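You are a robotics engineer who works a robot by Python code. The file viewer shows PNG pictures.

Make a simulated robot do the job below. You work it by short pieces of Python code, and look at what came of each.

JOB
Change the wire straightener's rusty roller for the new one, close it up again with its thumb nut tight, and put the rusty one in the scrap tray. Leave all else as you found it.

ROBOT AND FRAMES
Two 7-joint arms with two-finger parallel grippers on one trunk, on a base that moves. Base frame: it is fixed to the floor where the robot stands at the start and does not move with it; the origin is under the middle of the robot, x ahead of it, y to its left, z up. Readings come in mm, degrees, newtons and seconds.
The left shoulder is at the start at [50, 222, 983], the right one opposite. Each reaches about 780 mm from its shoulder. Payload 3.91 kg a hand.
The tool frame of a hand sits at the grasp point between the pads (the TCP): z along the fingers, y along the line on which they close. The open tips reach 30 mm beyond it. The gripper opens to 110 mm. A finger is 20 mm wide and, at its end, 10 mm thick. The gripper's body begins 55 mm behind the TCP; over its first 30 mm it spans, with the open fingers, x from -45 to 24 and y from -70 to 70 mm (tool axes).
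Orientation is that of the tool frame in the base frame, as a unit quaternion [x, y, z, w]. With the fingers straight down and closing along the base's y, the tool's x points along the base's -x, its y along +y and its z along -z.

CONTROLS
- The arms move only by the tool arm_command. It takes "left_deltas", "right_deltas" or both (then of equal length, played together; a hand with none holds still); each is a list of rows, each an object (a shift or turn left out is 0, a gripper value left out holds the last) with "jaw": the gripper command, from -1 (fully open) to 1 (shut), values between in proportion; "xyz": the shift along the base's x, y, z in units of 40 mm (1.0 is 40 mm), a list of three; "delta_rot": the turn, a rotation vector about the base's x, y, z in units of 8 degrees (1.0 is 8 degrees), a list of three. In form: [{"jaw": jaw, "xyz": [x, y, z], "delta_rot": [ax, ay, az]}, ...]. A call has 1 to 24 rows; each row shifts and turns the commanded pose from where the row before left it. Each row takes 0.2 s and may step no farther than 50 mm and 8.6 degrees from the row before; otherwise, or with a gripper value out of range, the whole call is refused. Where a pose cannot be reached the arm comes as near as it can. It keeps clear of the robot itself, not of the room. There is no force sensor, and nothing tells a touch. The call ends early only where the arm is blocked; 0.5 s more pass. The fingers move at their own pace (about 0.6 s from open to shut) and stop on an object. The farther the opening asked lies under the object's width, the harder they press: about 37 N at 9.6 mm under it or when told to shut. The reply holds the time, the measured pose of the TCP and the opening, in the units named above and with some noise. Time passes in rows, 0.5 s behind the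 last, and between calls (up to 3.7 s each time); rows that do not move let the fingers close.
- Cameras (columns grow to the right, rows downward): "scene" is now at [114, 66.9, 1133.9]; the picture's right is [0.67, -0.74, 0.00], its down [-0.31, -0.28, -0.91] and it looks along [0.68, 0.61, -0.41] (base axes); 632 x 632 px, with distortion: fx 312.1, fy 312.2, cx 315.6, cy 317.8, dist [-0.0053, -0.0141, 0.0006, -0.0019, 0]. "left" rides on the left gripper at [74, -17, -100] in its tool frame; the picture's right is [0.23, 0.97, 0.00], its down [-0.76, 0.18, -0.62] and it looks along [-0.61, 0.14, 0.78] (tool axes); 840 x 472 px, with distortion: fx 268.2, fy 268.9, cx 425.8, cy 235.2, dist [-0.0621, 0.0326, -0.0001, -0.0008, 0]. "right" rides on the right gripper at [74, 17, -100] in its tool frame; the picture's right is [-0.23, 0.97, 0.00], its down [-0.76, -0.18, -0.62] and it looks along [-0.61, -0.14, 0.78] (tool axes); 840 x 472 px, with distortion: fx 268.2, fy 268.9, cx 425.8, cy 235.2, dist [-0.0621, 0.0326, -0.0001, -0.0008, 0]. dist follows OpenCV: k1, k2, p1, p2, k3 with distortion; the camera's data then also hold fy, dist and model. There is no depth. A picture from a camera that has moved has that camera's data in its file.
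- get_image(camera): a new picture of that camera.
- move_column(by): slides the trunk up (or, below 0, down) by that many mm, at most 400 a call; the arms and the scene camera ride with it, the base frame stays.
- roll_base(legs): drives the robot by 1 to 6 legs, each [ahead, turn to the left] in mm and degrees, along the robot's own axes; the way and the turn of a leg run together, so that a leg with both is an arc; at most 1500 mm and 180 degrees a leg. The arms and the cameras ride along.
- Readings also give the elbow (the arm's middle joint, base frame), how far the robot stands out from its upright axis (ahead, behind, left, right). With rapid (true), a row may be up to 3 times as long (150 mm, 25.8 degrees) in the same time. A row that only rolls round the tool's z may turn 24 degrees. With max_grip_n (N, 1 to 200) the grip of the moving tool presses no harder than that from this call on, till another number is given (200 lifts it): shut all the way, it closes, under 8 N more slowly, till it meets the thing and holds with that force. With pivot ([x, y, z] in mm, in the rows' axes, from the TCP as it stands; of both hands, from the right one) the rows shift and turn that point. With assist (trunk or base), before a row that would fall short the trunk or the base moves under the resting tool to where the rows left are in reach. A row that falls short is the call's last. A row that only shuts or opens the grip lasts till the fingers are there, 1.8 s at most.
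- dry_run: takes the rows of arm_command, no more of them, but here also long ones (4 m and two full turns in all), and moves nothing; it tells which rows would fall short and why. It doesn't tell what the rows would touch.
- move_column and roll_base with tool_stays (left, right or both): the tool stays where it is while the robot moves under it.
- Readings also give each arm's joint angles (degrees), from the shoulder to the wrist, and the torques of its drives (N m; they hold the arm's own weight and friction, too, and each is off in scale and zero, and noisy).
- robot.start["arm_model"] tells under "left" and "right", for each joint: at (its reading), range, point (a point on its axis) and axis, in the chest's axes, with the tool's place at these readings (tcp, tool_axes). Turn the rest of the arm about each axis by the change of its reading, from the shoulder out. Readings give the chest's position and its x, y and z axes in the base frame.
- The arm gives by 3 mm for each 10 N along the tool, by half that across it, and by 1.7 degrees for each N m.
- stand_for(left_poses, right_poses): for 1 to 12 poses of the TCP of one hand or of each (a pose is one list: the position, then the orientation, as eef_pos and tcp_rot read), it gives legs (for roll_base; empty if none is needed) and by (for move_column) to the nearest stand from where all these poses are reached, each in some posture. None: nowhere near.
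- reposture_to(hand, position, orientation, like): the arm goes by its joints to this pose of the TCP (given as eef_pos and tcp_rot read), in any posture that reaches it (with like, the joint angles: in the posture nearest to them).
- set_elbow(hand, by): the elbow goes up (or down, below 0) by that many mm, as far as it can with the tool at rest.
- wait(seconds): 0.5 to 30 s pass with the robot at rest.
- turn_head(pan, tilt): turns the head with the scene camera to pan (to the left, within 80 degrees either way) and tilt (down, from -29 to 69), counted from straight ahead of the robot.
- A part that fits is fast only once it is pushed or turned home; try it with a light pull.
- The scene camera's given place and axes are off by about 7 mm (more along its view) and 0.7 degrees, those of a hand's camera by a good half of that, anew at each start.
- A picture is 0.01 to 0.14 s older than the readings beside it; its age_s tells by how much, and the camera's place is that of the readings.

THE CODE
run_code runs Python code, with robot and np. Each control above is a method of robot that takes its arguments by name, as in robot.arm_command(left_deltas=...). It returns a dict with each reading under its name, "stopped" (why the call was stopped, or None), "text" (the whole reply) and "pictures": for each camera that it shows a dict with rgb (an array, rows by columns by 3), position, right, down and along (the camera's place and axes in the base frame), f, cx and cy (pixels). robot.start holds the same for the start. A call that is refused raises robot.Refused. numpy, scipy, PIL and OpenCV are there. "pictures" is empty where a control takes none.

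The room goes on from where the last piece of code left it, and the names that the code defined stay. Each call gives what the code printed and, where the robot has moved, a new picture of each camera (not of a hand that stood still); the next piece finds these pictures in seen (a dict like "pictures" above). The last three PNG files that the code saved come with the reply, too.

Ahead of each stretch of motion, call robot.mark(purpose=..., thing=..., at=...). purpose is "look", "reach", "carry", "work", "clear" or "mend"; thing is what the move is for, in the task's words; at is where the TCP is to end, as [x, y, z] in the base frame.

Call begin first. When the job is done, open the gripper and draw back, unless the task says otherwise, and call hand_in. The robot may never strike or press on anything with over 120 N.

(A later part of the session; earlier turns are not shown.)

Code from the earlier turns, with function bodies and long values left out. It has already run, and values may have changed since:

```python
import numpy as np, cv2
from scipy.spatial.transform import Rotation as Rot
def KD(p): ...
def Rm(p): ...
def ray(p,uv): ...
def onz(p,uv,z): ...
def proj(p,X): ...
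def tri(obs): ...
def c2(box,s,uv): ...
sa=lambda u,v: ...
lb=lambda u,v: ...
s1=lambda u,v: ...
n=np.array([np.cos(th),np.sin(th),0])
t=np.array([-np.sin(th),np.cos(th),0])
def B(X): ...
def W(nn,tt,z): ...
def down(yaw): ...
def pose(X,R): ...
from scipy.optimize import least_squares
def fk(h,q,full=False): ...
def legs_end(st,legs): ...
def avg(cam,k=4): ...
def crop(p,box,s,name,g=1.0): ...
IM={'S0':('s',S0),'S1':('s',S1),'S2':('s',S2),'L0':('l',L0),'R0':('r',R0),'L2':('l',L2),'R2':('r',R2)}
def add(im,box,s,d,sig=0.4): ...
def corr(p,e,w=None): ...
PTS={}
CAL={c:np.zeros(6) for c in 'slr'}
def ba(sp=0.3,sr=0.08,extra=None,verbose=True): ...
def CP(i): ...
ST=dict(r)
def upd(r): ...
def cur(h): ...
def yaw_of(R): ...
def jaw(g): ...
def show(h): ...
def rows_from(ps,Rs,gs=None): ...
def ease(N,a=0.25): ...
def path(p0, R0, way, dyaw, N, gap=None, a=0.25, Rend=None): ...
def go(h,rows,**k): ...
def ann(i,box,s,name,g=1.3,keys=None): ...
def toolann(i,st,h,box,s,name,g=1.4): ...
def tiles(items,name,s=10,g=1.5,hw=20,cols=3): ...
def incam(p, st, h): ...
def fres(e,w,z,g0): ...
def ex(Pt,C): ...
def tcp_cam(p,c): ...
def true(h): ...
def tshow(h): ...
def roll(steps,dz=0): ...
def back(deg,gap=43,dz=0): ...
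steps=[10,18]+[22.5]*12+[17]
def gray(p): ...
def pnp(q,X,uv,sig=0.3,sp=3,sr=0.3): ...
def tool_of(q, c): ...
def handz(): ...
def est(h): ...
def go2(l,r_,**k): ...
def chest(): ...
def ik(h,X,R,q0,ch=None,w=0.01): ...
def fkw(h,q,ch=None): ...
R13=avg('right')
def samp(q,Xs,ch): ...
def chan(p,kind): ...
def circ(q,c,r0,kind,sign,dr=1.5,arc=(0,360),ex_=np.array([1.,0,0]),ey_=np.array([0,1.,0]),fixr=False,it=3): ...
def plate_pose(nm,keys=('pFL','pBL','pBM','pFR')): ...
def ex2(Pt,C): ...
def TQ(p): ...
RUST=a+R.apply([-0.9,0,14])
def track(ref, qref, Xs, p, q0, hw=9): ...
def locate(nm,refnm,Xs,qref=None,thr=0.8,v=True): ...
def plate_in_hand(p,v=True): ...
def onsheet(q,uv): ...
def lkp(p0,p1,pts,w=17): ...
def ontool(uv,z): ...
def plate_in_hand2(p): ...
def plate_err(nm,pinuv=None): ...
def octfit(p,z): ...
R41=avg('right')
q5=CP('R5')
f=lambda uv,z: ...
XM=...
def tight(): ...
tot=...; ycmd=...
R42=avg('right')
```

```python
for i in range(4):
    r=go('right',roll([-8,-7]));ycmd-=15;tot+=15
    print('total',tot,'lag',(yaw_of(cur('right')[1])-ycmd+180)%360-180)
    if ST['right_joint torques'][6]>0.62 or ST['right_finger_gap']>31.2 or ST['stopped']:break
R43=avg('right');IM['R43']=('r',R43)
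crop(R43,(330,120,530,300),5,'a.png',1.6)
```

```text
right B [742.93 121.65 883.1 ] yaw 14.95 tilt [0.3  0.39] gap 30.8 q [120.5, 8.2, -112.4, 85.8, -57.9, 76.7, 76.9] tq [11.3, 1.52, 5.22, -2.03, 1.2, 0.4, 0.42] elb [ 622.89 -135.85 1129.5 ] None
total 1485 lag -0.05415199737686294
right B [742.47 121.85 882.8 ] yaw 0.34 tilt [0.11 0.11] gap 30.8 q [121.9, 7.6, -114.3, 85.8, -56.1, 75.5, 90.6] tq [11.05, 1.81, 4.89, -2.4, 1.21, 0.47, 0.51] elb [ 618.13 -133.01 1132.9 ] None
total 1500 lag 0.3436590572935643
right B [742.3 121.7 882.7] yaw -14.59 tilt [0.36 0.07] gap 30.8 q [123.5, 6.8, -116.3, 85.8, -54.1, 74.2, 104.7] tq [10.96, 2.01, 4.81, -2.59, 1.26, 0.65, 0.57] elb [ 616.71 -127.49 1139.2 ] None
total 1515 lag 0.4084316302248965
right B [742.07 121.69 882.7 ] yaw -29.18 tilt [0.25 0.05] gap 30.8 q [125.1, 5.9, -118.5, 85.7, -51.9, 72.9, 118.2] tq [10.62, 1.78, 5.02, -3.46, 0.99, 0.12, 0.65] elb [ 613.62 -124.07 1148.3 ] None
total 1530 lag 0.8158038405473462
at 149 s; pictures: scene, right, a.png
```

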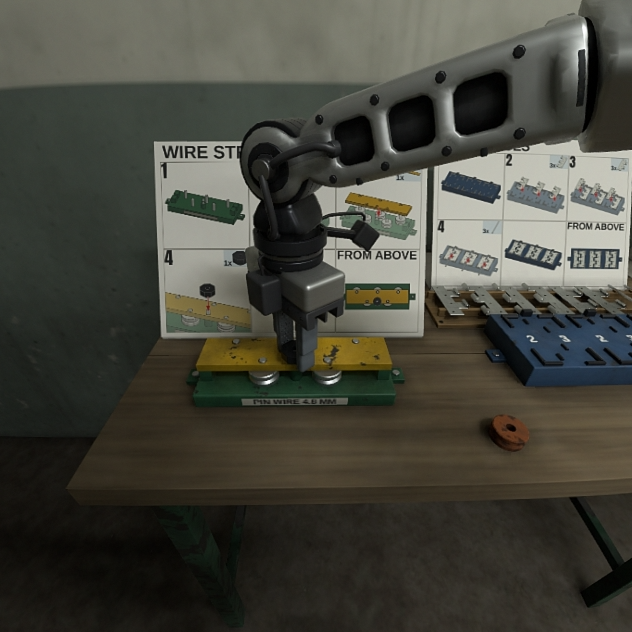

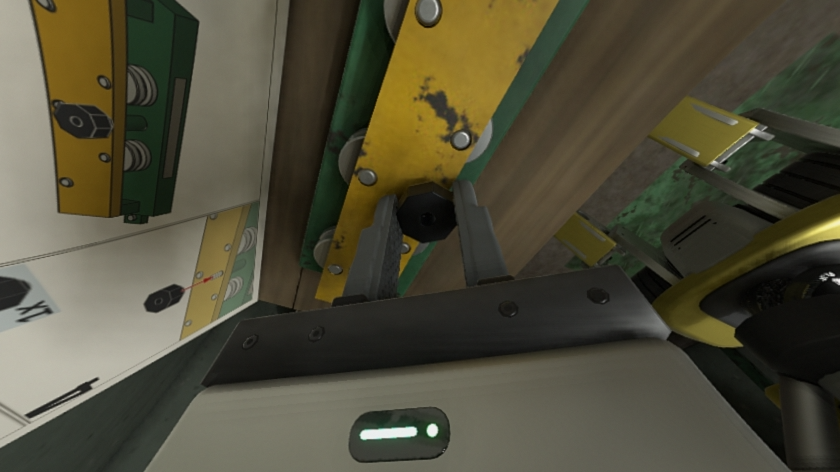

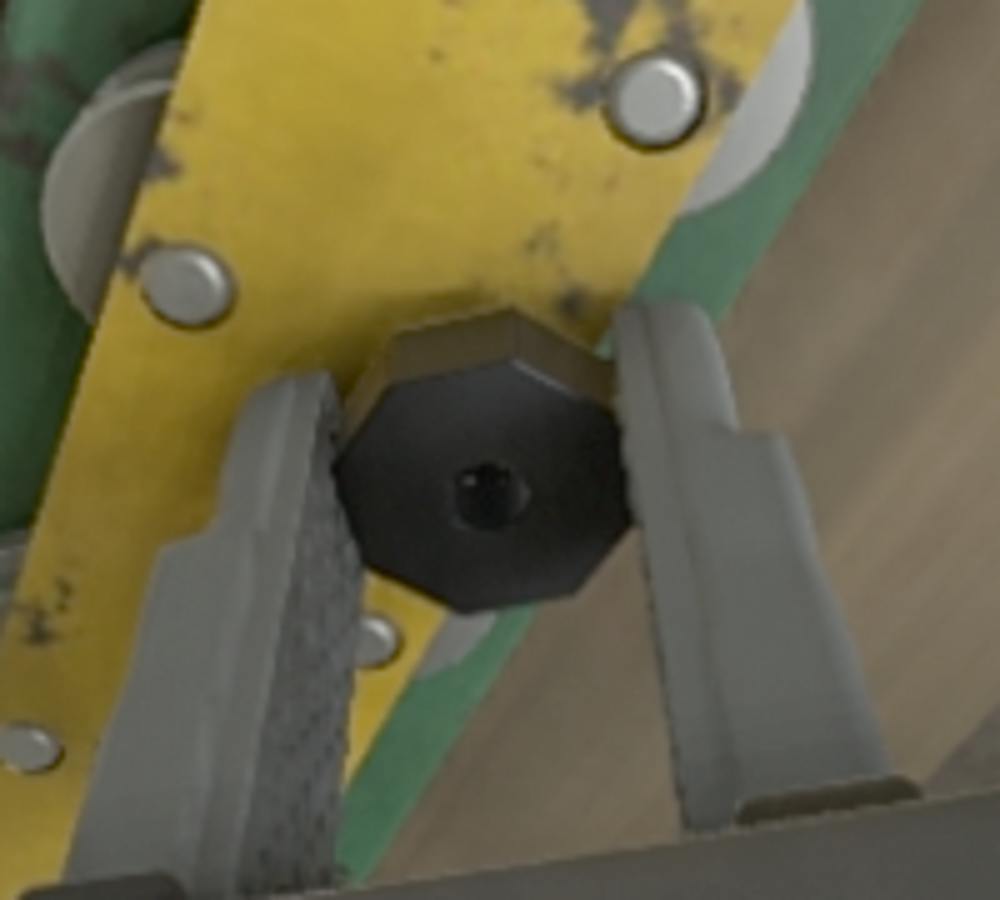

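```python
for i in range(2):
    r=go('right',roll([-8,-7]));ycmd-=15;tot+=15
    print('total',tot,'lag',(yaw_of(cur('right')[1])-ycmd+180)%360-180)
    if ST['right_joint torques'][6]>0.85 or ST['right_finger_gap']>31.2 or ST['stopped']:break
R44=avg('right');IM['R44']=('r',R44)
crop(R44,(330,120,530,300),5,'a.png',1.6)
q,a,R=locate('R44','R5',XM)
```

```text
right B [741.89 121.77 882.7 ] yaw -44.16 tilt [ 0.42 -0.17] gap 30.8 q [126.6, 4.8, -120.7, 85.5, -49.4, 71.6, 131.8] tq [10.8, 2.28, 5.03, -3.73, 1.03, -0.14, 0.74] elb [ 610.24 -118.56 1154.6 ] None
total 1545 lag 0.8434785591510376
right B [742.94 122.19 884.3 ] yaw -59.18 tilt [ 0.3  -0.17] gap 30.8 q [128.9, 3.5, -123.8, 85.7, -45.8, 69.5, 144.8] tq [10.94, 2.37, 4.53, -3.65, 1.04, 0.03, 0.83] elb [ 594.89 -112.98 1160.6 ] None
total 1560 lag 0.8223424793265508
R44 [744.18 122.54 883.01] yaw -59.16 [ 0.15 -0.12] ncc [0.94 0.96 1.   0.83 0.97 0.91 0.03 0.6 ] res [0.59 0.8  0.33 0.57 0.23 0.23]
at 150 s; pictures: scene, right, a.png
```

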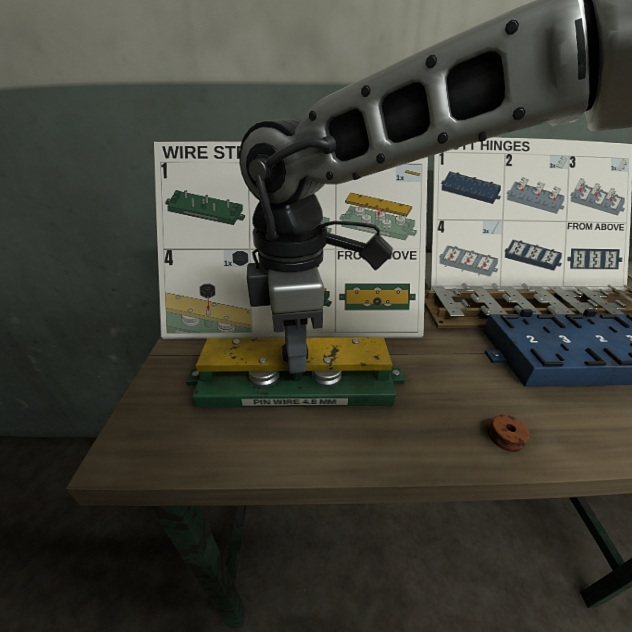

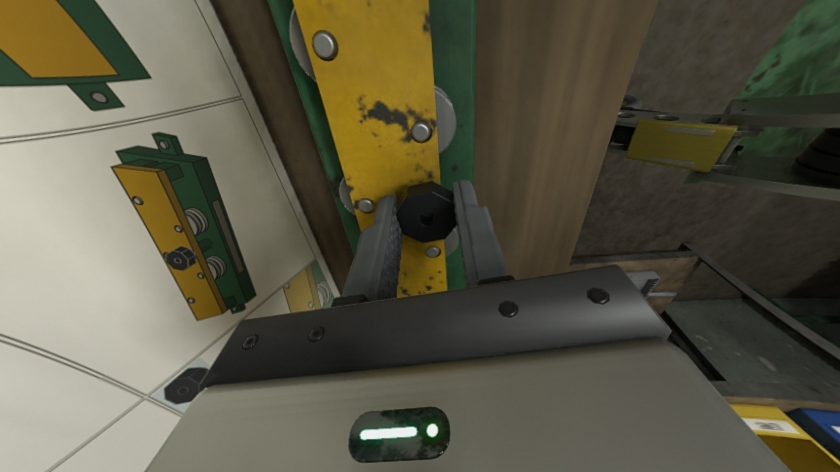

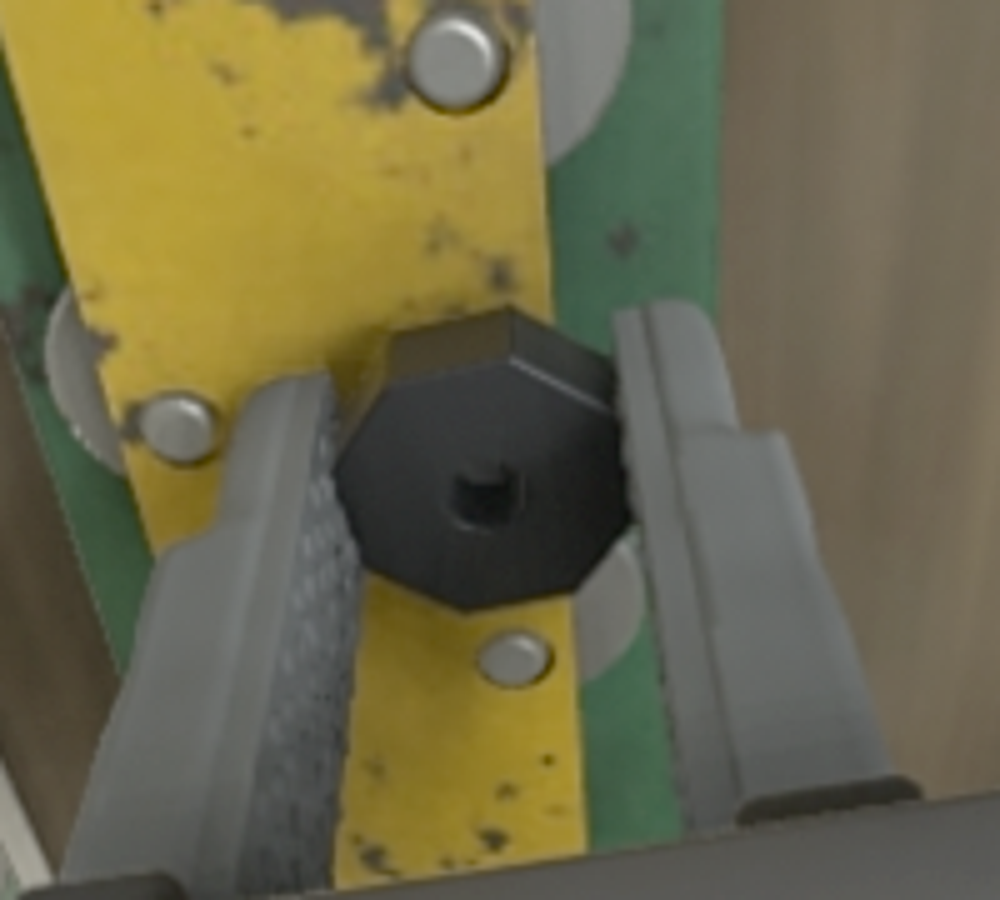

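```python
robot.mark(purpose='reach',thing='rusty roller',at=[float(RUST[0]),float(RUST[1]),832.])
hov=np.array([RUST[0],RUST[1],866.])
rr=[{'jaw':jaw(44)},{'xyz':[0,0,8/40]},{'xyz':[0,0,14/40]}]
a1=a+[0,0,22]
rr+=path(a1,R,[a1+[0,0,35],W(700,20,945),hov+[0,0,70],hov+[0,0,40],hov],70-yaw_of(R),18,gap=56,a=0.17)
print(max(np.linalg.norm(x.get('delta_rot',[0]))*8 for x in rr))
d=robot.dry_run(right_deltas=rr)['text'];print(d)
assert 'every row' in d
r=go('right',rr);tshow('right')
R45=avg('right');IM['R45']=('r',R45)
q=corr(R45,CAL['r']);c,r_,e=circ(q,RUST,5.3,'g',1,dr=3);a,R=tool_of(q,'r');print(B(c),B(c-a),r_,e)
S5=avg('scene');crop(S5,(180,320,420,420),6,'a.png',1.4)
```

```text
8.153620602590658
every row is in reach
right B [ 661.25 -120.36  866.7 ] yaw 68.97 tilt [0.25 0.04] gap 55.8 q [125.1, 60.4, -114.4, 124.7, -72.6, 86.2, 15.2] tq [7.66, -2.38, 5.78, -2.6, 0.12, 0.09, 0.11] elb [ 502.15 -364.13 1071.  ] None
  true [ 661.96 -120.12  866.46] yaw 68.84 [ 0.13 -0.01]
[ 663.41 -121.    816.52] [  1.45  -0.88 -49.95] 5.266864542129594 0.006093827550070596
at 155 s; pictures: scene, right, a.png
```

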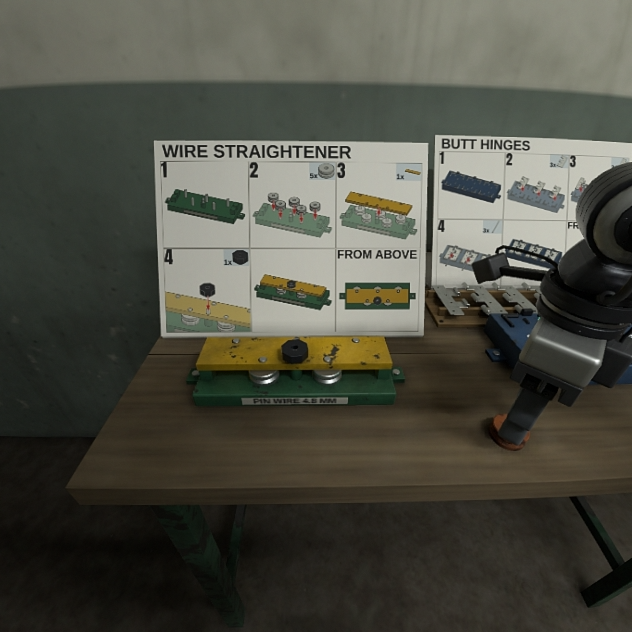

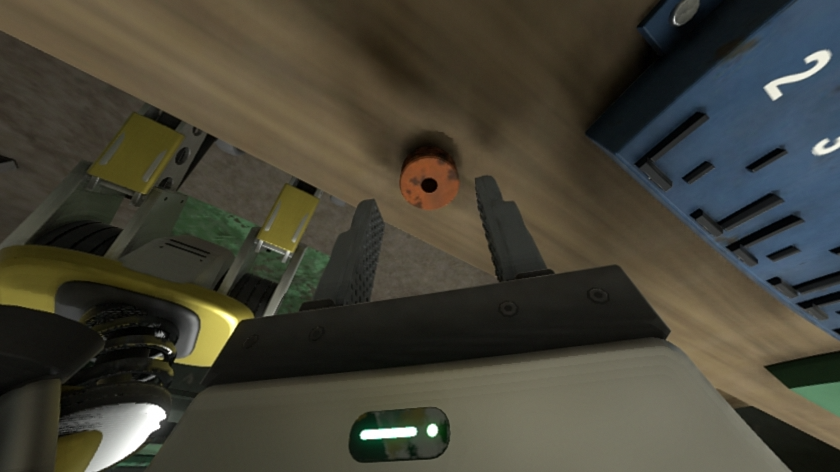

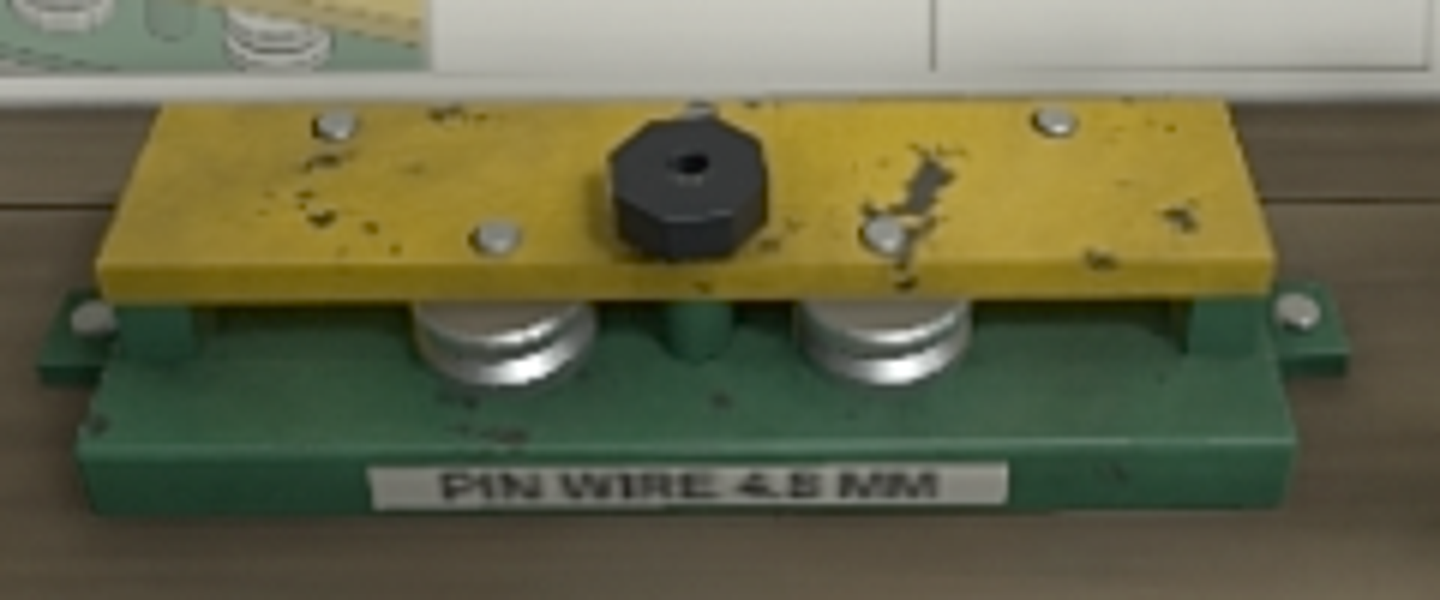

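```python
rr=path(a,R,[[c[0],c[1],855],[c[0],c[1],832.0]],0,5,Rend=R)+[{'jaw':1}]
r=go('right',rr);tshow('right')
R46=avg('right');IM['R46']=('r',R46)
print(circ(TQ(R46),[0,0,15],5.3,'g',1,dr=3))
# things on the floor and the robot's own base, from earlier pictures
for nm,uvs in(('R11',[(133,247),(187,329)]),('R20',[(143,250),(199,333)]),('R3',[(228,152),(300,298),(785,352),(700,340)]),('R42',[(735,340),(840,365)])):
    q=corr(IM[nm][1],CAL['r']);print(nm,[B(onz(q,uv,0)) for uv in uvs])
print(r['text'])
```

```text
right B [ 663.32 -122.13  832.2 ] yaw 68.97 tilt [ 0.16 -0.03] gap 36.2 q [121.8, 60.5, -118.1, 125.8, -77.7, 81.4, 15.8] tq [7.62, -1.5, 5.82, -1.86, 0.04, -0.04, 0.11] elb [ 506.14 -364.23 1064.5 ] None
  true [ 662.38 -122.76  831.88] yaw 68.80 [ 0.15 -0.07]
(array([ 0.41, -0.02, 15.  ]), np.float64(5.290350874094526), 0.0026174789429291856)
R11 [array([-820.11, -533.56,    0.  ]), array([-1108.12, -1203.22,    -0.  ])]
R20 [array([-833.8 , -537.91,    0.  ]), array([-1129.23, -1215.57,     0.  ])]
R3 [array([434.12, 984.3 ,   0.  ]), array([-529.39,  995.75,    0.  ]), array([-1328.05, -2600.41,     0.  ]), array([-1173.  , -1925.32,     0.  ])]
R42 [array([-1080.27, -1793.5 ,    -0.  ]), array([-1395.04, -2524.94,     0.  ])]
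time: 157.4
left_eef_pos: [410.7, 712.1, 1060.8]
left_tcp_rot: [0.024, 1.0, 0.001, 0.0]
left_finger_gap: 71.9
left_joint angles: [-11.8, 122.7, 37.6, 92.4, 124.7, -108.5, -4.3]
left_joint torques: [6.92, 7.38, 4.99, -3.53, 0.11, -0.12, 0.0]
left_elbow: [145.6, 688.2, 1147.9]
right_eef_pos: [657.0, 152.5, 832.2]
right_tcp_rot: [0.824, 0.566, 0.001, 0.001]
right_finger_gap: 36.2
right_joint angles: [121.8, 60.5, -118.1, 125.8, -77.7, 81.4, 15.8]
right_joint torques: [7.62, -1.5, 5.82, -1.86, 0.04, -0.04, 0.11]
right_elbow: [609.4, -132.2, 1064.5]
right joints allow a turn about the tool's z of: [160.0, -190.0]
trunk travel left (down, up): [-225.0, 257.0]
robot x, y, heading: [240.1, 225.0, 24.2]
stands out: [440.0, 293.0, 536.0, 540.0]
chest position: [241.5, 221.0, 983.7]
chest axes: [[0.9129, 0.4081, -0.0001], [-0.4081, 0.9129, 0.0], [0.0001, 0.0, 1.0]]
head pan, tilt: [-1.6, 34.4]
at 157 s; pictures: scene, right
```

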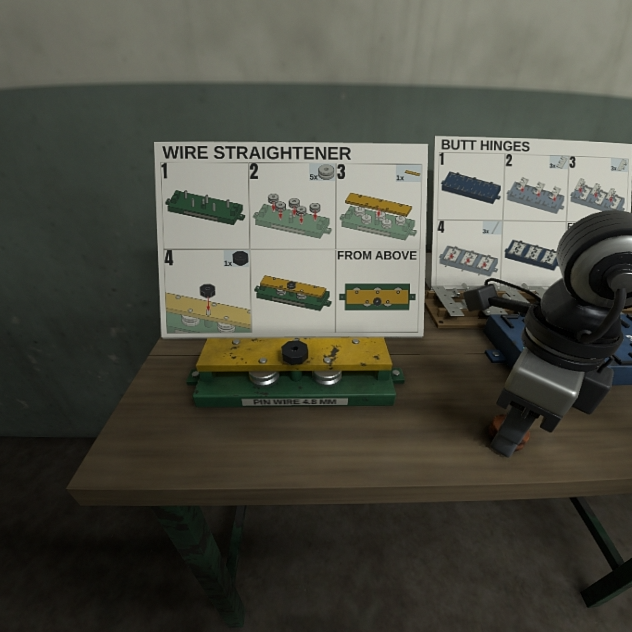

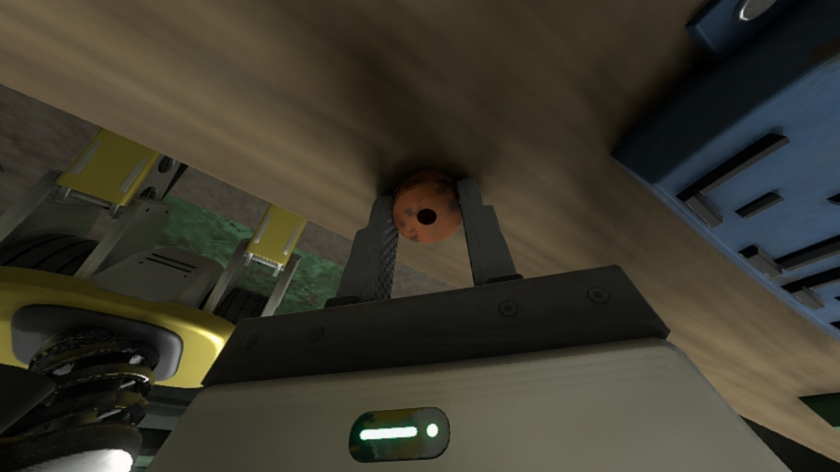

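```python
def grid(p,box,s,name,g=1.8):
    crop(p,box,s,name,g);im=cv2.imread(name)
    for u in range((box[0]//20+1)*20,box[2],20):
        x=int((u-box[0]+.5)*s);cv2.line(im,(x,0),(x,8),(0,0,255),1);cv2.putText(im,str(u),(x-14,22),0,.4,(0,255,255),1)
    for v in range((box[1]//20+1)*20,box[3],20):
        y=int((v-box[1]+.5)*s);cv2.line(im,(0,y),(8,y),(0,0,255),1);cv2.putText(im,str(v),(10,y+4),0,.4,(0,255,255),1)
    cv2.imwrite(name,im)
grid(R45,(0,90,340,472),3,'a.png');grid(R13,(0,40,340,472),3,'b.png');grid(R43,(520,80,840,472),3,'c.png')
```

```text
at 157 s; pictures: a.png, b.png, c.png
```

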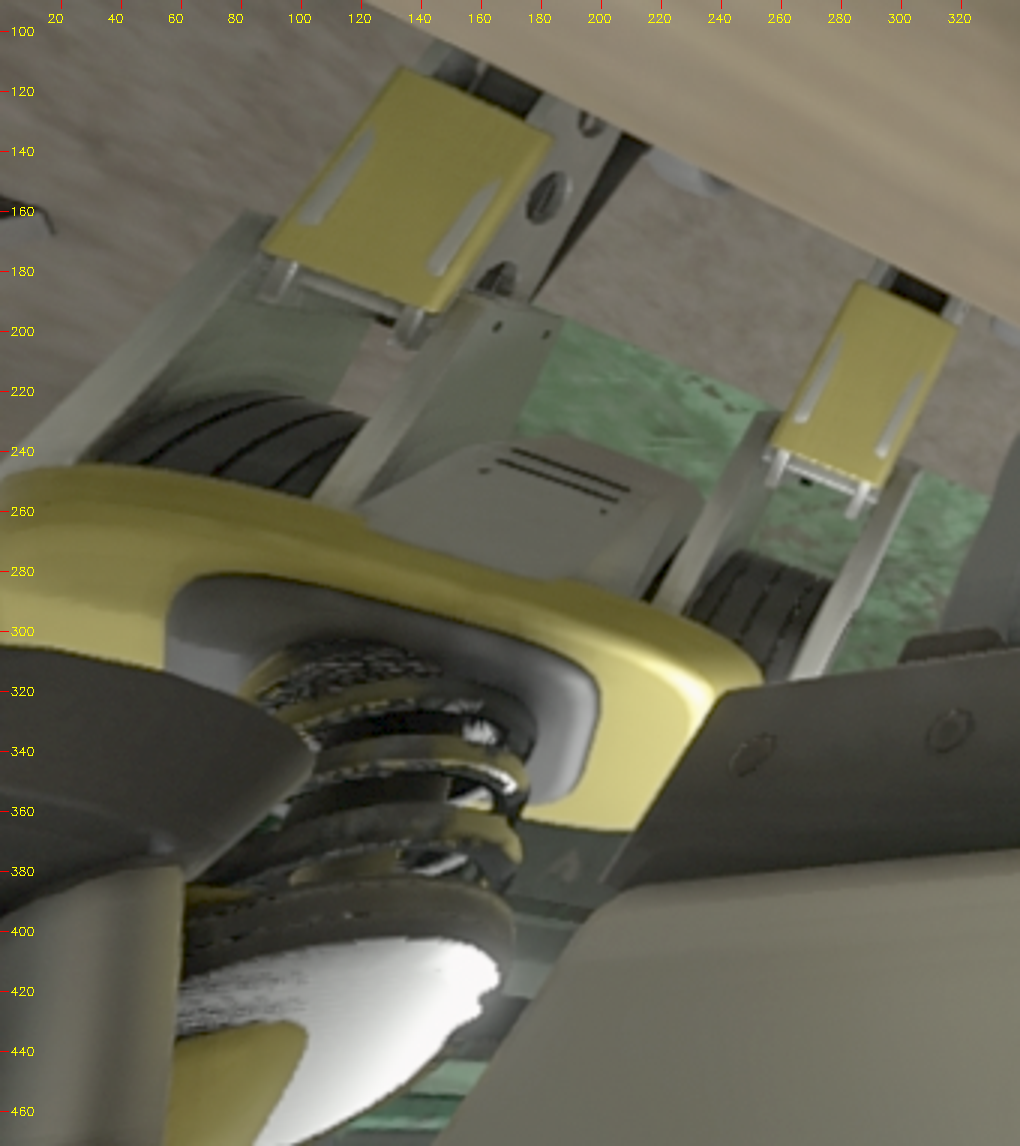

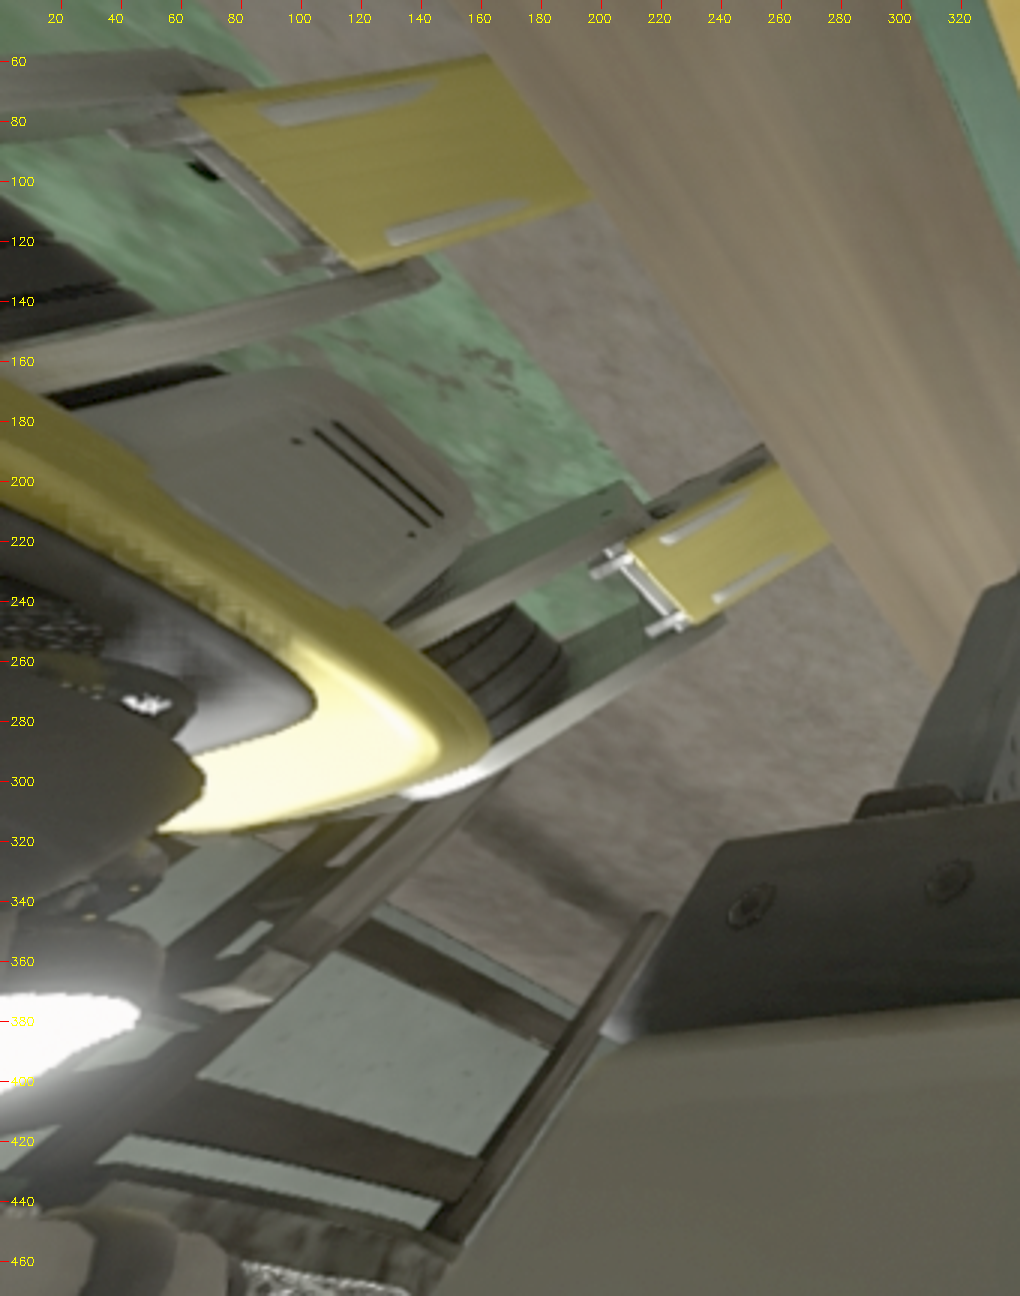

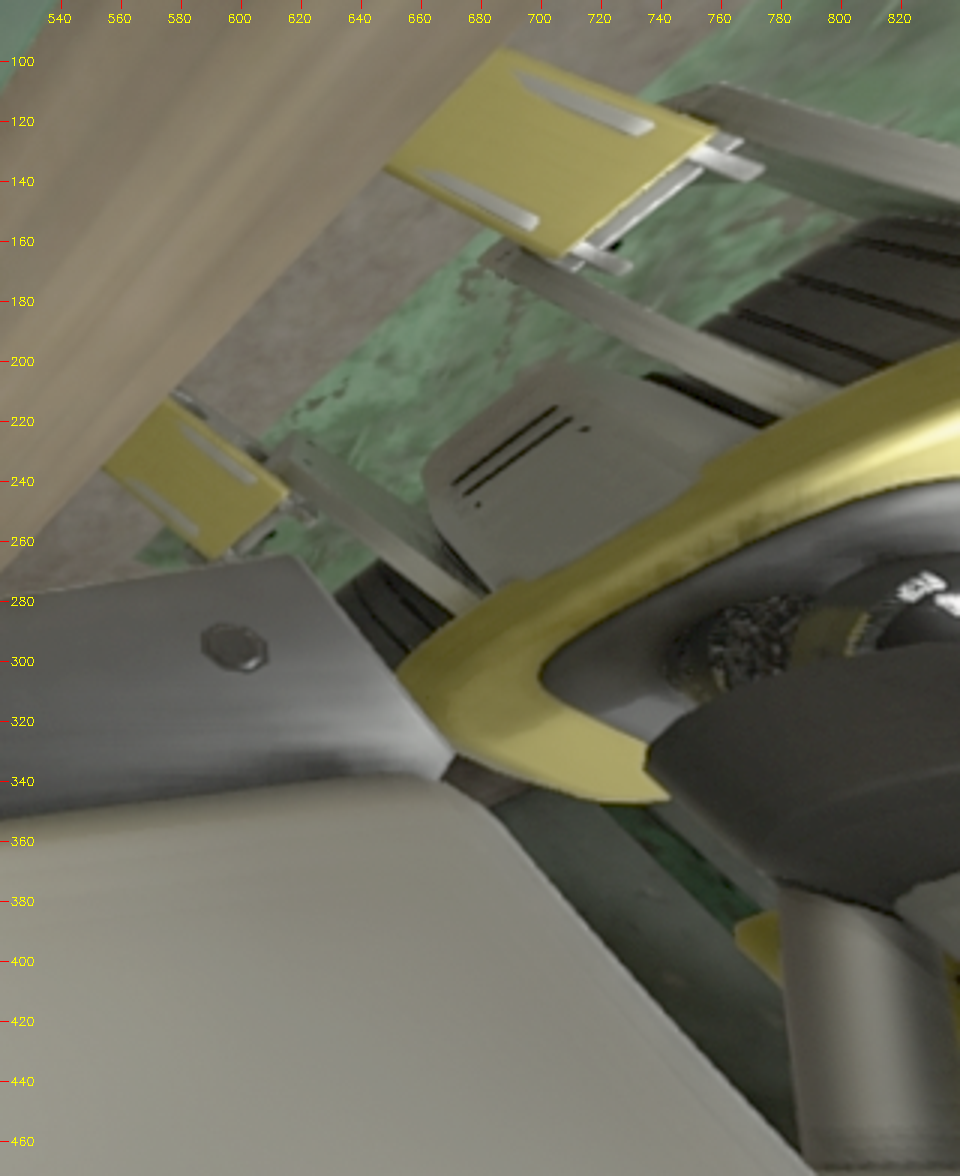

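```python
C=lambda nm:corr(IM[nm][1],CAL['r'])
c0,A0=chest();c0=c0*[1,1,0]
def rel(obs):
    X_,e=tri([(C(nm),uv) for nm,uv in obs]);return A0.T@(X_-c0),e
print('L plate outer',rel([('R45',(87,172)),('R13',(60,72))]))
print('L plate inner',rel([('R45',(146,193)),('R13',(120,129)),('R43',(616,244))]))
print('R plate outer',rel([('R45',(293,252)),('R13',(232,247)),('R43',(758,124))]))
print('L plate front outer',rel([('R45',(133,112)),('R13',(163,59))]))
print('hip right',rel([('R45',(253,312)),('R13',(162,288))]))
print('waist right',rel([('R45',(199,322)),('R13',(105,274))]))
print('vent',rel([('R45',(210,253)),('R13',(148,212)),('R43',(706,215))]))
print('chest bottom right',rel([('R45',(105,340)),('R13',(68,299))]))
print('wheel',rel([('R2',(355,52)),('R16',(250,100))]))
for nm,uv in(('R2',(350,55)),('R2',(447,30)),('R16',(270,75)),('R16',(325,195))):print(A0.T@(onz(C(nm),uv,0)-c0),A0.T@(onz(C(nm),uv,80)-c0))
```

```text
L plate outer (array([  3.66, 155.48, 598.32]), [0.5, 0.5])
L plate inner (array([  3.51,  87.87, 598.7 ]), [1.1, 0.1, 1.0])
R plate outer (array([   4.2 , -149.76,  599.91]), [0.1, 0.7, 0.8])
L plate front outer (array([ 82.48, 152.34, 525.91]), [3.7, 3.7])
hip right (array([ -54.96, -136.58,  704.54]), [1.1, 1.1])
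waist right (array([-72.42, -73.71, 730.19]), [4.5, 4.5])
vent (array([-40.97, -28.55, 632.91]), [1.0, 0.6, 1.1])
chest bottom right (array([ 36.  , -40.9 , 821.27]), [4.6, 4.6])
wheel (array([219.07,  24.22, 743.78]), [63.1, 63.1])
[ 214.52 -232.69    0.03] [ 213.39 -212.68   80.03]
[222.45 141.06   0.01] [220.79 136.3   80.01]
[-126.09   96.09   -0.02] [-83.9   95.79  79.99]
[-157.83 -332.58   -0.  ] [-112.92 -296.19   80.  ]
at 157 s; pictures: none, as the robot has not moved
```

```python
from scipy.optimize import minimize
def quad_d(Pn,o,u,v):
    lu,lv=np.linalg.norm(u),np.linalg.norm(v);d=Pn-o
    a_=np.clip(d@u/lu**2,0,1);b_=np.clip(d@v/lv**2,0,1);return np.linalg.norm(d-a_[:,None]*u-b_[:,None]*v,axis=1)
SH=[(np.array([850,-81,800.]),np.array([0,422,0.]),np.array([140,0,268.])),(np.array([1015,-146,800.]),np.array([0,-422,0.]),np.array([138,0,268.]))]
MB=np.array([n,t,[0,0,1.]])
def spheres(p,M,pts):
    S=[]
    for u in np.linspace(0,1,6):S.append((pts[1]+(pts[3]-pts[1])*u,62))
    for u in np.linspace(0,1,9):S.append((pts[3]+(pts[5]-pts[3])*u,50))
    for z in(-160,-130):S.append((p+M@[0,0,z],48))
    for y in(-45,0,45):
        for z in(-100,-75):S.append((p+M@[0,y,z],36))
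    S.append((p+M@[-35,0,-85],28));S.append((p+M@[82,19,-105],28))
    for z in(-30,0,20):
        for y in(-26,26):S.append((p+M@[0,y,z],15))
    return np.array([s[0] for s in S])@MB.T,np.array([s[1] for s in S])
def clear(q,ch,det=False):
    p,M,pts=fkw('right',q,ch);Pn,rad=spheres(p,M,pts)
    D=np.array([quad_d(Pn,*s)-rad for s in SH]+[1215-Pn[:,0]-rad])
    return (D.min(1),D.argmin(1)) if det else D.min()
def chest_at(n0,t0,h,dz): return W(n0,t0,983.5+dz),Rot.from_euler('z',h+23.5,degrees=True).as_matrix()
def toolR(az,tilt,roll_=0):
    return Rot.from_euler('z',az+23.5,degrees=True)*Rot.from_euler('y',-tilt,degrees=True)*down(roll_)
print(toolR(0,30).as_matrix().T@MB.T)
best=[]
for h in(45,60,75,90):
  for t0 in(-250,-350,-450):
    for dz in(50,150,230):
      for az,tilt in((40,15),(40,30),(40,45)):
        ch=chest_at(400,t0,h,dz);q_,e=ik('right',W(1132,-70,850),toolR(az,tilt),np.array([110,45,-110,50,-65,60,0.]),ch)
        if e<1:best.append((clear(q_,ch),h,t0,dz,az,tilt,q_))
best.sort(key=lambda x:-x[0])
for b in best[:25]:print(np.round(b[0]),b[1:6],b[6].round(),clear(b[6],chest_at(400,b[2],b[1],b[3]),True))
```

```text
[[ 0.87  0.    0.5 ]
 [ 0.   -1.    0.  ]
 [ 0.5   0.   -0.87]]
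4.0 (75, -450, 50, 40, 15) [  92.   41. -114.    8.  -67.   73.    1.] (array([36.64,  4.17,  3.61]), array([12, 15, 24]))
3.0 (90, -450, 230, 40, 15) [  61.   59. -105.   11.  -52.   54.   -4.] (array([26.07,  4.49,  2.98]), array([12, 15, 24]))
3.0 (60, -350, 150, 40, 15) [  85.   37. -116.   24.  -66.   60.    5.] (array([36.13,  4.5 ,  2.94]), array([12, 15, 24]))
3.0 (45, -250, 150, 40, 15) [  86.   29. -116.   27.  -67.   59.    1.] (array([31.45,  4.5 ,  2.94]), array([12, 15, 24]))
3.0 (45, -250, 50, 40, 15) [  98.   32. -117.   35.  -68.   68.    5.] (array([38.81,  4.5 ,  2.93]), array([12, 15, 24]))
3.0 (60, -350, 50, 40, 15) [  99.   41. -119.   34.  -69.   68.   10.] (array([44.09,  4.5 ,  2.93]), array([12, 15, 24]))
3.0 (90, -450, 150, 40, 15) [  90.   73. -123.   37.  -65.   56.   11.] (array([40.5 ,  4.5 ,  2.93]), array([12, 15, 24]))
3.0 (75, -350, 230, 40, 15) [  78.   61. -121.   41.  -62.   45.    9.] (array([37.15,  4.5 ,  2.93]), array([12, 15, 24]))
3.0 (60, -250, 230, 40, 15) [  81.   54. -122.   47.  -67.   44.    9.] (array([36.07,  4.5 ,  2.93]), array([12, 15, 24]))
3.0 (90, -350, 230, 40, 15) [  84.   85. -131.   53.  -59.   39.    8.] (array([35.65,  4.5 ,  2.93]), array([12, 15, 24]))
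3.0 (60, -250, 150, 40, 15) [  96.   60. -125.   57.  -74.   53.   14.] (array([42.79,  4.5 ,  2.93]), array([12, 15, 24]))
3.0 (75, -350, 150, 40, 15) [  96.   69. -125.   53.  -74.   54.   17.] (array([45.39,  4.5 ,  2.93]), array([12, 15, 24]))
3.0 (60, -250, 50, 40, 15) [ 110.   63. -123.   62.  -79.   66.   16.] (array([49.13,  4.5 ,  2.93]), array([12, 15, 24]))
3.0 (90, -450, 50, 40, 15) [ 111.   78. -121.   44.  -83.   71.   15.] (array([49.83,  4.5 ,  2.93]), array([13, 15, 24]))
3.0 (75, -350, 50, 40, 15) [ 111.   72. -122.   57.  -83.   69.   18.] (array([51.37,  4.5 ,  2.93]), array([13, 15, 24]))
3.0 (75, -250, 230, 40, 15) [  87.   80. -130.   61.  -71.   39.   12.] (array([38.18,  4.5 ,  2.93]), array([12, 15, 24]))
3.0 (90, -250, 230, 40, 15) [  90.  103. -131.   65.  -72.   38.    6.] (array([33.97,  4.5 ,  2.93]), array([12, 15, 24]))
3.0 (90, -350, 50, 40, 15) [ 104.  100. -100.   66.  -98.   78.   17.] (array([52.43,  4.5 ,  2.93]), array([13, 15, 24]))
3.0 (75, -250, 50, 40, 15) [ 109.   93. -108.   74.  -95.   76.   17.] (array([51.94,  4.5 ,  2.93]), array([13, 15, 24]))
3.0 (90, -250, 50, 40, 15) [ 93. 116. -91.  77. -94.  77.  11.] (array([48.53,  4.5 ,  2.93]), array([12, 15, 24]))
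3.0 (90, -350, 150, 40, 15) [  97.   96. -118.   62.  -85.   57.   17.] (array([46.24,  4.5 ,  2.93]), array([12, 15, 24]))
3.0 (75, -250, 150, 40, 15) [ 100.   89. -121.   70.  -87.   56.   17.] (array([46.01,  4.5 ,  2.93]), array([12, 15, 24]))
3.0 (90, -250, 150, 40, 15) [  90.  113. -110.   74.  -87.   56.   11.] (array([40.44,  4.5 ,  2.92]), array([12, 15, 24]))
-11.0 (90, -450, 50, 40, 30) [ 108.   91. -111.   66. -103.   60.   29.] (array([ 49.59, -10.77,  28.6 ]), array([14, 16, 24]))
-11.0 (90, -450, 230, 40, 30) [  79.   74. -131.   48.  -68.   23.   25.] (array([ 43.23, -10.77,  28.6 ]), array([13, 16, 24]))
at 157 s; pictures: none, as the robot has not moved
```

```python
def opt(ch,tcp,x0=(20,15,0),maxt=30):
    qg=np.array([100,55,-120,50,-72,60,10.])
    def f(x):
        if abs(x[1])>maxt:return 100+abs(x[1])
        q_,e=ik('right',tcp,toolR(*x),qg,ch);return -clear(q_,ch)+e*5+0.1*abs(x[1])
    s=minimize(f,x0,method='Nelder-Mead',options=dict(maxfev=90,initial_simplex=np.array(x0)+np.array([[0,0,0],[20,0,0],[0,8,0],[0,0,30]])))
    q_,e=ik('right',tcp,toolR(*s.x),qg,ch);return s.x,q_,e,clear(q_,ch,True)
for st in((385,-280,60,100),(385,-350,80,100),(385,-280,90,100)):
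    ch=chest_at(*st)
    for x0 in((20,15,40),(0,15,90),(40,15,-40)):
        x,q_,e,cl=opt(ch,W(1135,-50,850),x0);print(st,x.round(),q_.round(),round(e,1),cl)
```

```text
(385, -280, 60, 100) [33. 19. 35.] [  97.   52. -121.   48.  -77.   57.  -13.] 0.0 (array([24.2 , 24.2 , 24.22]), array([12, 15, 22]))
(385, -280, 60, 100) [33. 18. 83.] [  96.   52. -118.   46.  -77.   59.  -63.] 0.0 (array([24.55, 24.55, 24.59]), array([12, 15, 22]))
(385, -280, 60, 100) [34. 18. 83.] [  96.   52. -118.   46.  -76.   59.  -64.] 0.0 (array([24.69, 24.48, 24.47]), array([12, 15, 22]))
(385, -350, 80, 100) [30. 19. 86.] [ 104.   76. -123.   55.  -85.   59.  -56.] 0.0 (array([26.61, 26.62, 26.61]), array([12, 15, 22]))
(385, -350, 80, 100) [30. 16. 90.] [ 102.   74. -122.   51.  -81.   62.  -64.] 0.0 (array([25.39, 25.13, 24.86]), array([12, 17, 22]))
(385, -350, 80, 100) [30. 19. 29.] [ 104.   76. -124.   55.  -85.   59.    0.] 0.0 (array([26.61, 26.53, 26.63]), array([12, 15, 24]))
(385, -280, 90, 100) [30. 20. 80.] [  92.  108. -102.   72.  -97.   62.  -52.] 0.0 (array([25.9 , 25.9 , 26.04]), array([12, 15, 22]))
(385, -280, 90, 100) [31. 19. 85.] [  93.  107. -102.   70.  -95.   64.  -60.] 0.0 (array([26.14, 26.15, 26.14]), array([12, 17, 22]))
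(385, -280, 90, 100) [31. 19. 31.] [  94.  107. -103.   71.  -96.   64.   -6.] 0.0 (array([26.17, 26.19, 26.2 ]), array([12, 15, 22]))
at 157 s; pictures: none, as the robot has not moved
```

```python
robot.mark(purpose='carry',thing='rusty roller',at=[float(v) for v in W(1135,-50,850)])
pr,Rr=est('right')
rr=path(pr,Rr,[pr+[0,0,90],W(650,-190,985)],-15,8)
d=robot.dry_run(right_deltas=rr)['text'];print(d)
assert 'every row' in d
r=go('right',rr)
r=upd(robot.move_column(by=150));show('right');show('left');print(r['stands out'],r['robot x, y, heading'])
st=r['robot x, y, heading'];T=W(385,-330,0)
s=least_squares(lambda x:(legs_end(st,[(0,x[0]),(x[1],x[2])])-[T[0],T[1],23.5+88]),[110,-440,-24]);print(s.x,s.fun)
LEGS=[[0,float(s.x[0])],[float(s.x[1]),float(s.x[2])]]
```

```text
every row is in reach
right B [ 650.   -187.87  985.2 ] yaw 54.00 tilt [ 0.05 -0.1 ] gap 36.2 q [139.5, 67.3, -108.8, 113.9, -61.9, 107.3, 17.9] tq [7.21, -4.74, 5.62, -2.86, 0.0, 0.15, 0.11] elb [ 454.7  -381.23 1078.2 ] None
right B [ 649.18 -188.49 1131.9 ] yaw 54.00 tilt [ 0.1 -0.2] gap 36.2 q [141.2, 67.0, -110.7, 113.7, -61.5, 106.9, 17.4] tq [7.1, -4.94, 5.81, -3.42, 0.2, 0.16, 0.07] elb [ 455.22 -381.02 1230.7 ] None
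left B [ 661.51  489.64 1210.3 ] yaw 177.25 tilt [0.   0.11] gap 71.9 q [-11.6, 123.0, 37.4, 92.1, 124.9, -108.6, -4.6] tq [6.87, 7.95, 5.15, -3.78, 0.17, -0.23, -0.04] elb [ 406.23  574.14 1297.  ] None
[434.0, 293.0, 535.0, 556.0] [240.2, 225.0, 24.2]
[ 110.62 -450.    -23.32] [0. 0. 0.]
at 162 s; pictures: scene, right, left
```

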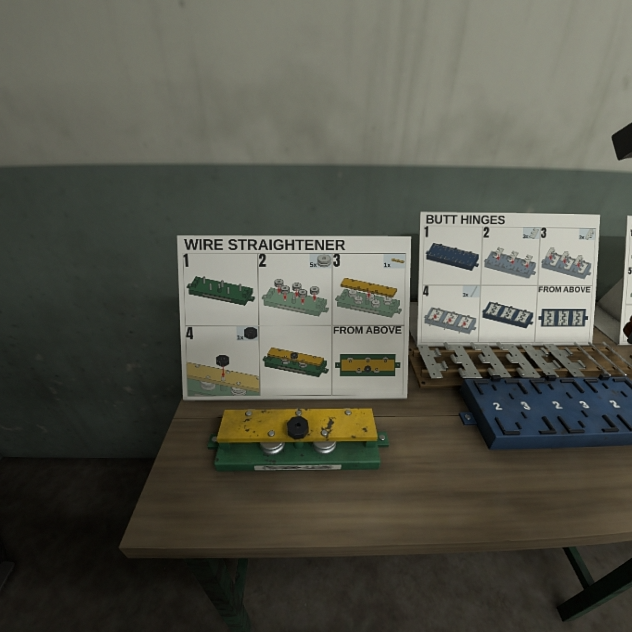

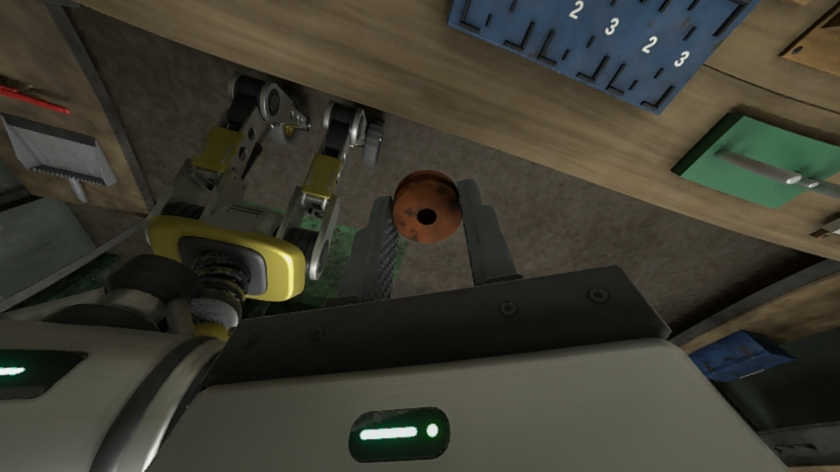

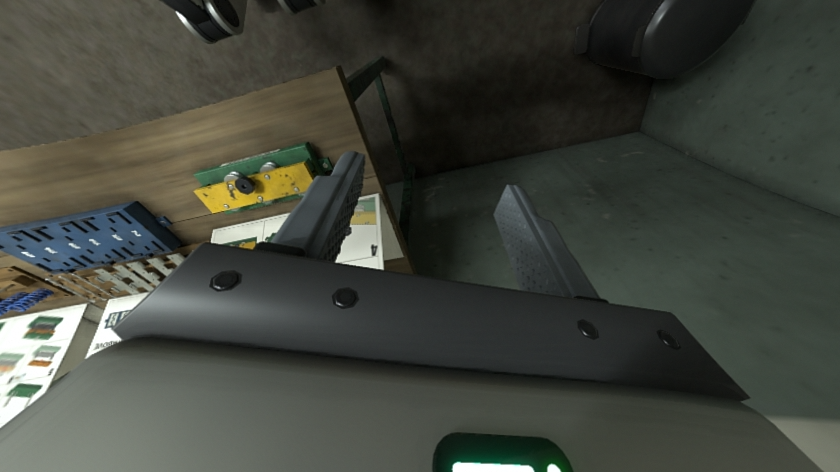

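```python
r=upd(robot.roll_base(legs=LEGS));show('right');print(r['stopped'],r['stands out'],r['robot x, y, heading'],B(np.array(r['chest position'])))
r=upd(robot.turn_head(pan=-66,tilt=30))
```

```text
right B [ 695.59    4.51 1132.6 ] yaw 141.83 tilt [ 0.36 -0.37] gap 36.2 q [140.9, 66.7, -110.6, 113.3, -61.3, 107.1, 17.4] tq [6.61, -4.95, 5.65, -3.3, 0.19, 0.08, 0.05] elb [ 880.25 -198.02 1228.8 ] None
None [436.0, 293.0, 535.0, 556.0] [481.8, -140.7, 111.8] [ 386.23 -326.27 1132.9 ]
at 171 s; pictures: scene, right, left
```

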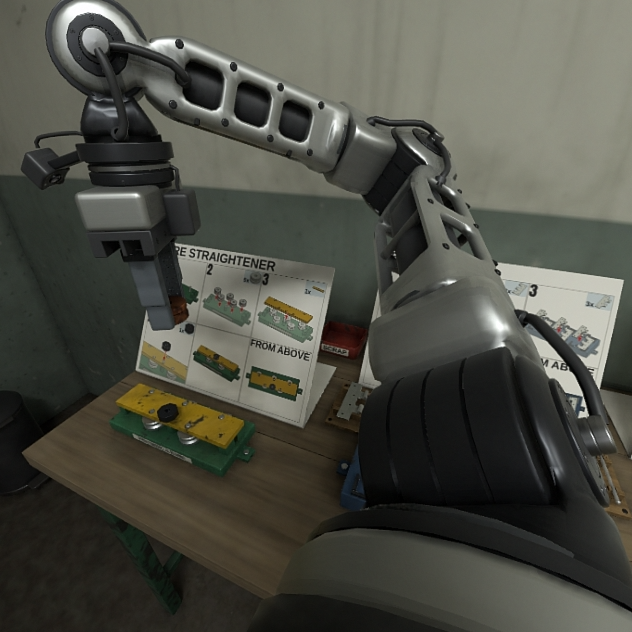

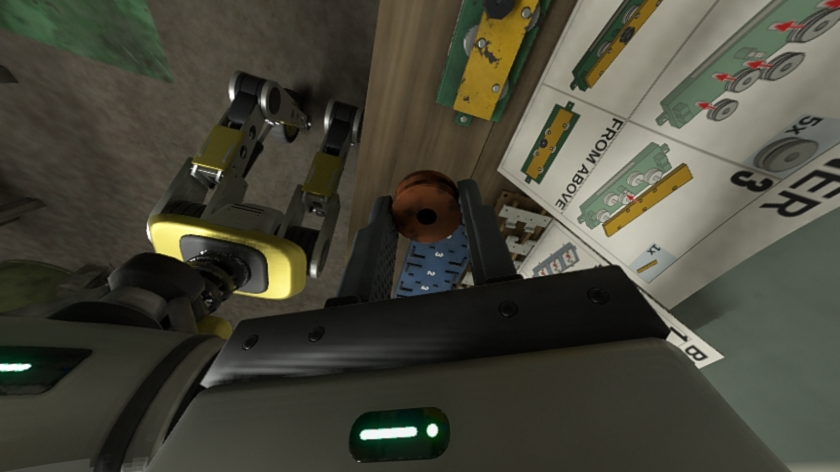

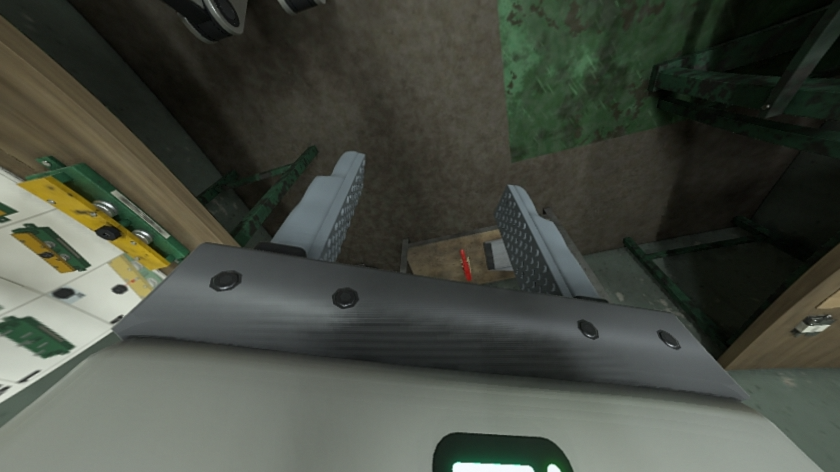

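```python
S6=avg('scene');IM['S6']=('s',S6);q6s=corr(S6,CAL['s'])
crop(S6,(290,300,390,400),11,'a.png',1.7)
ann('S6',(100,220,420,490),4,'b.png',1.3,keys=['nut','pFR','pBR','cFR','cBR','lugR','cFL','bFR'])
```

```text
at 171 s; pictures: a.png, b.png
```

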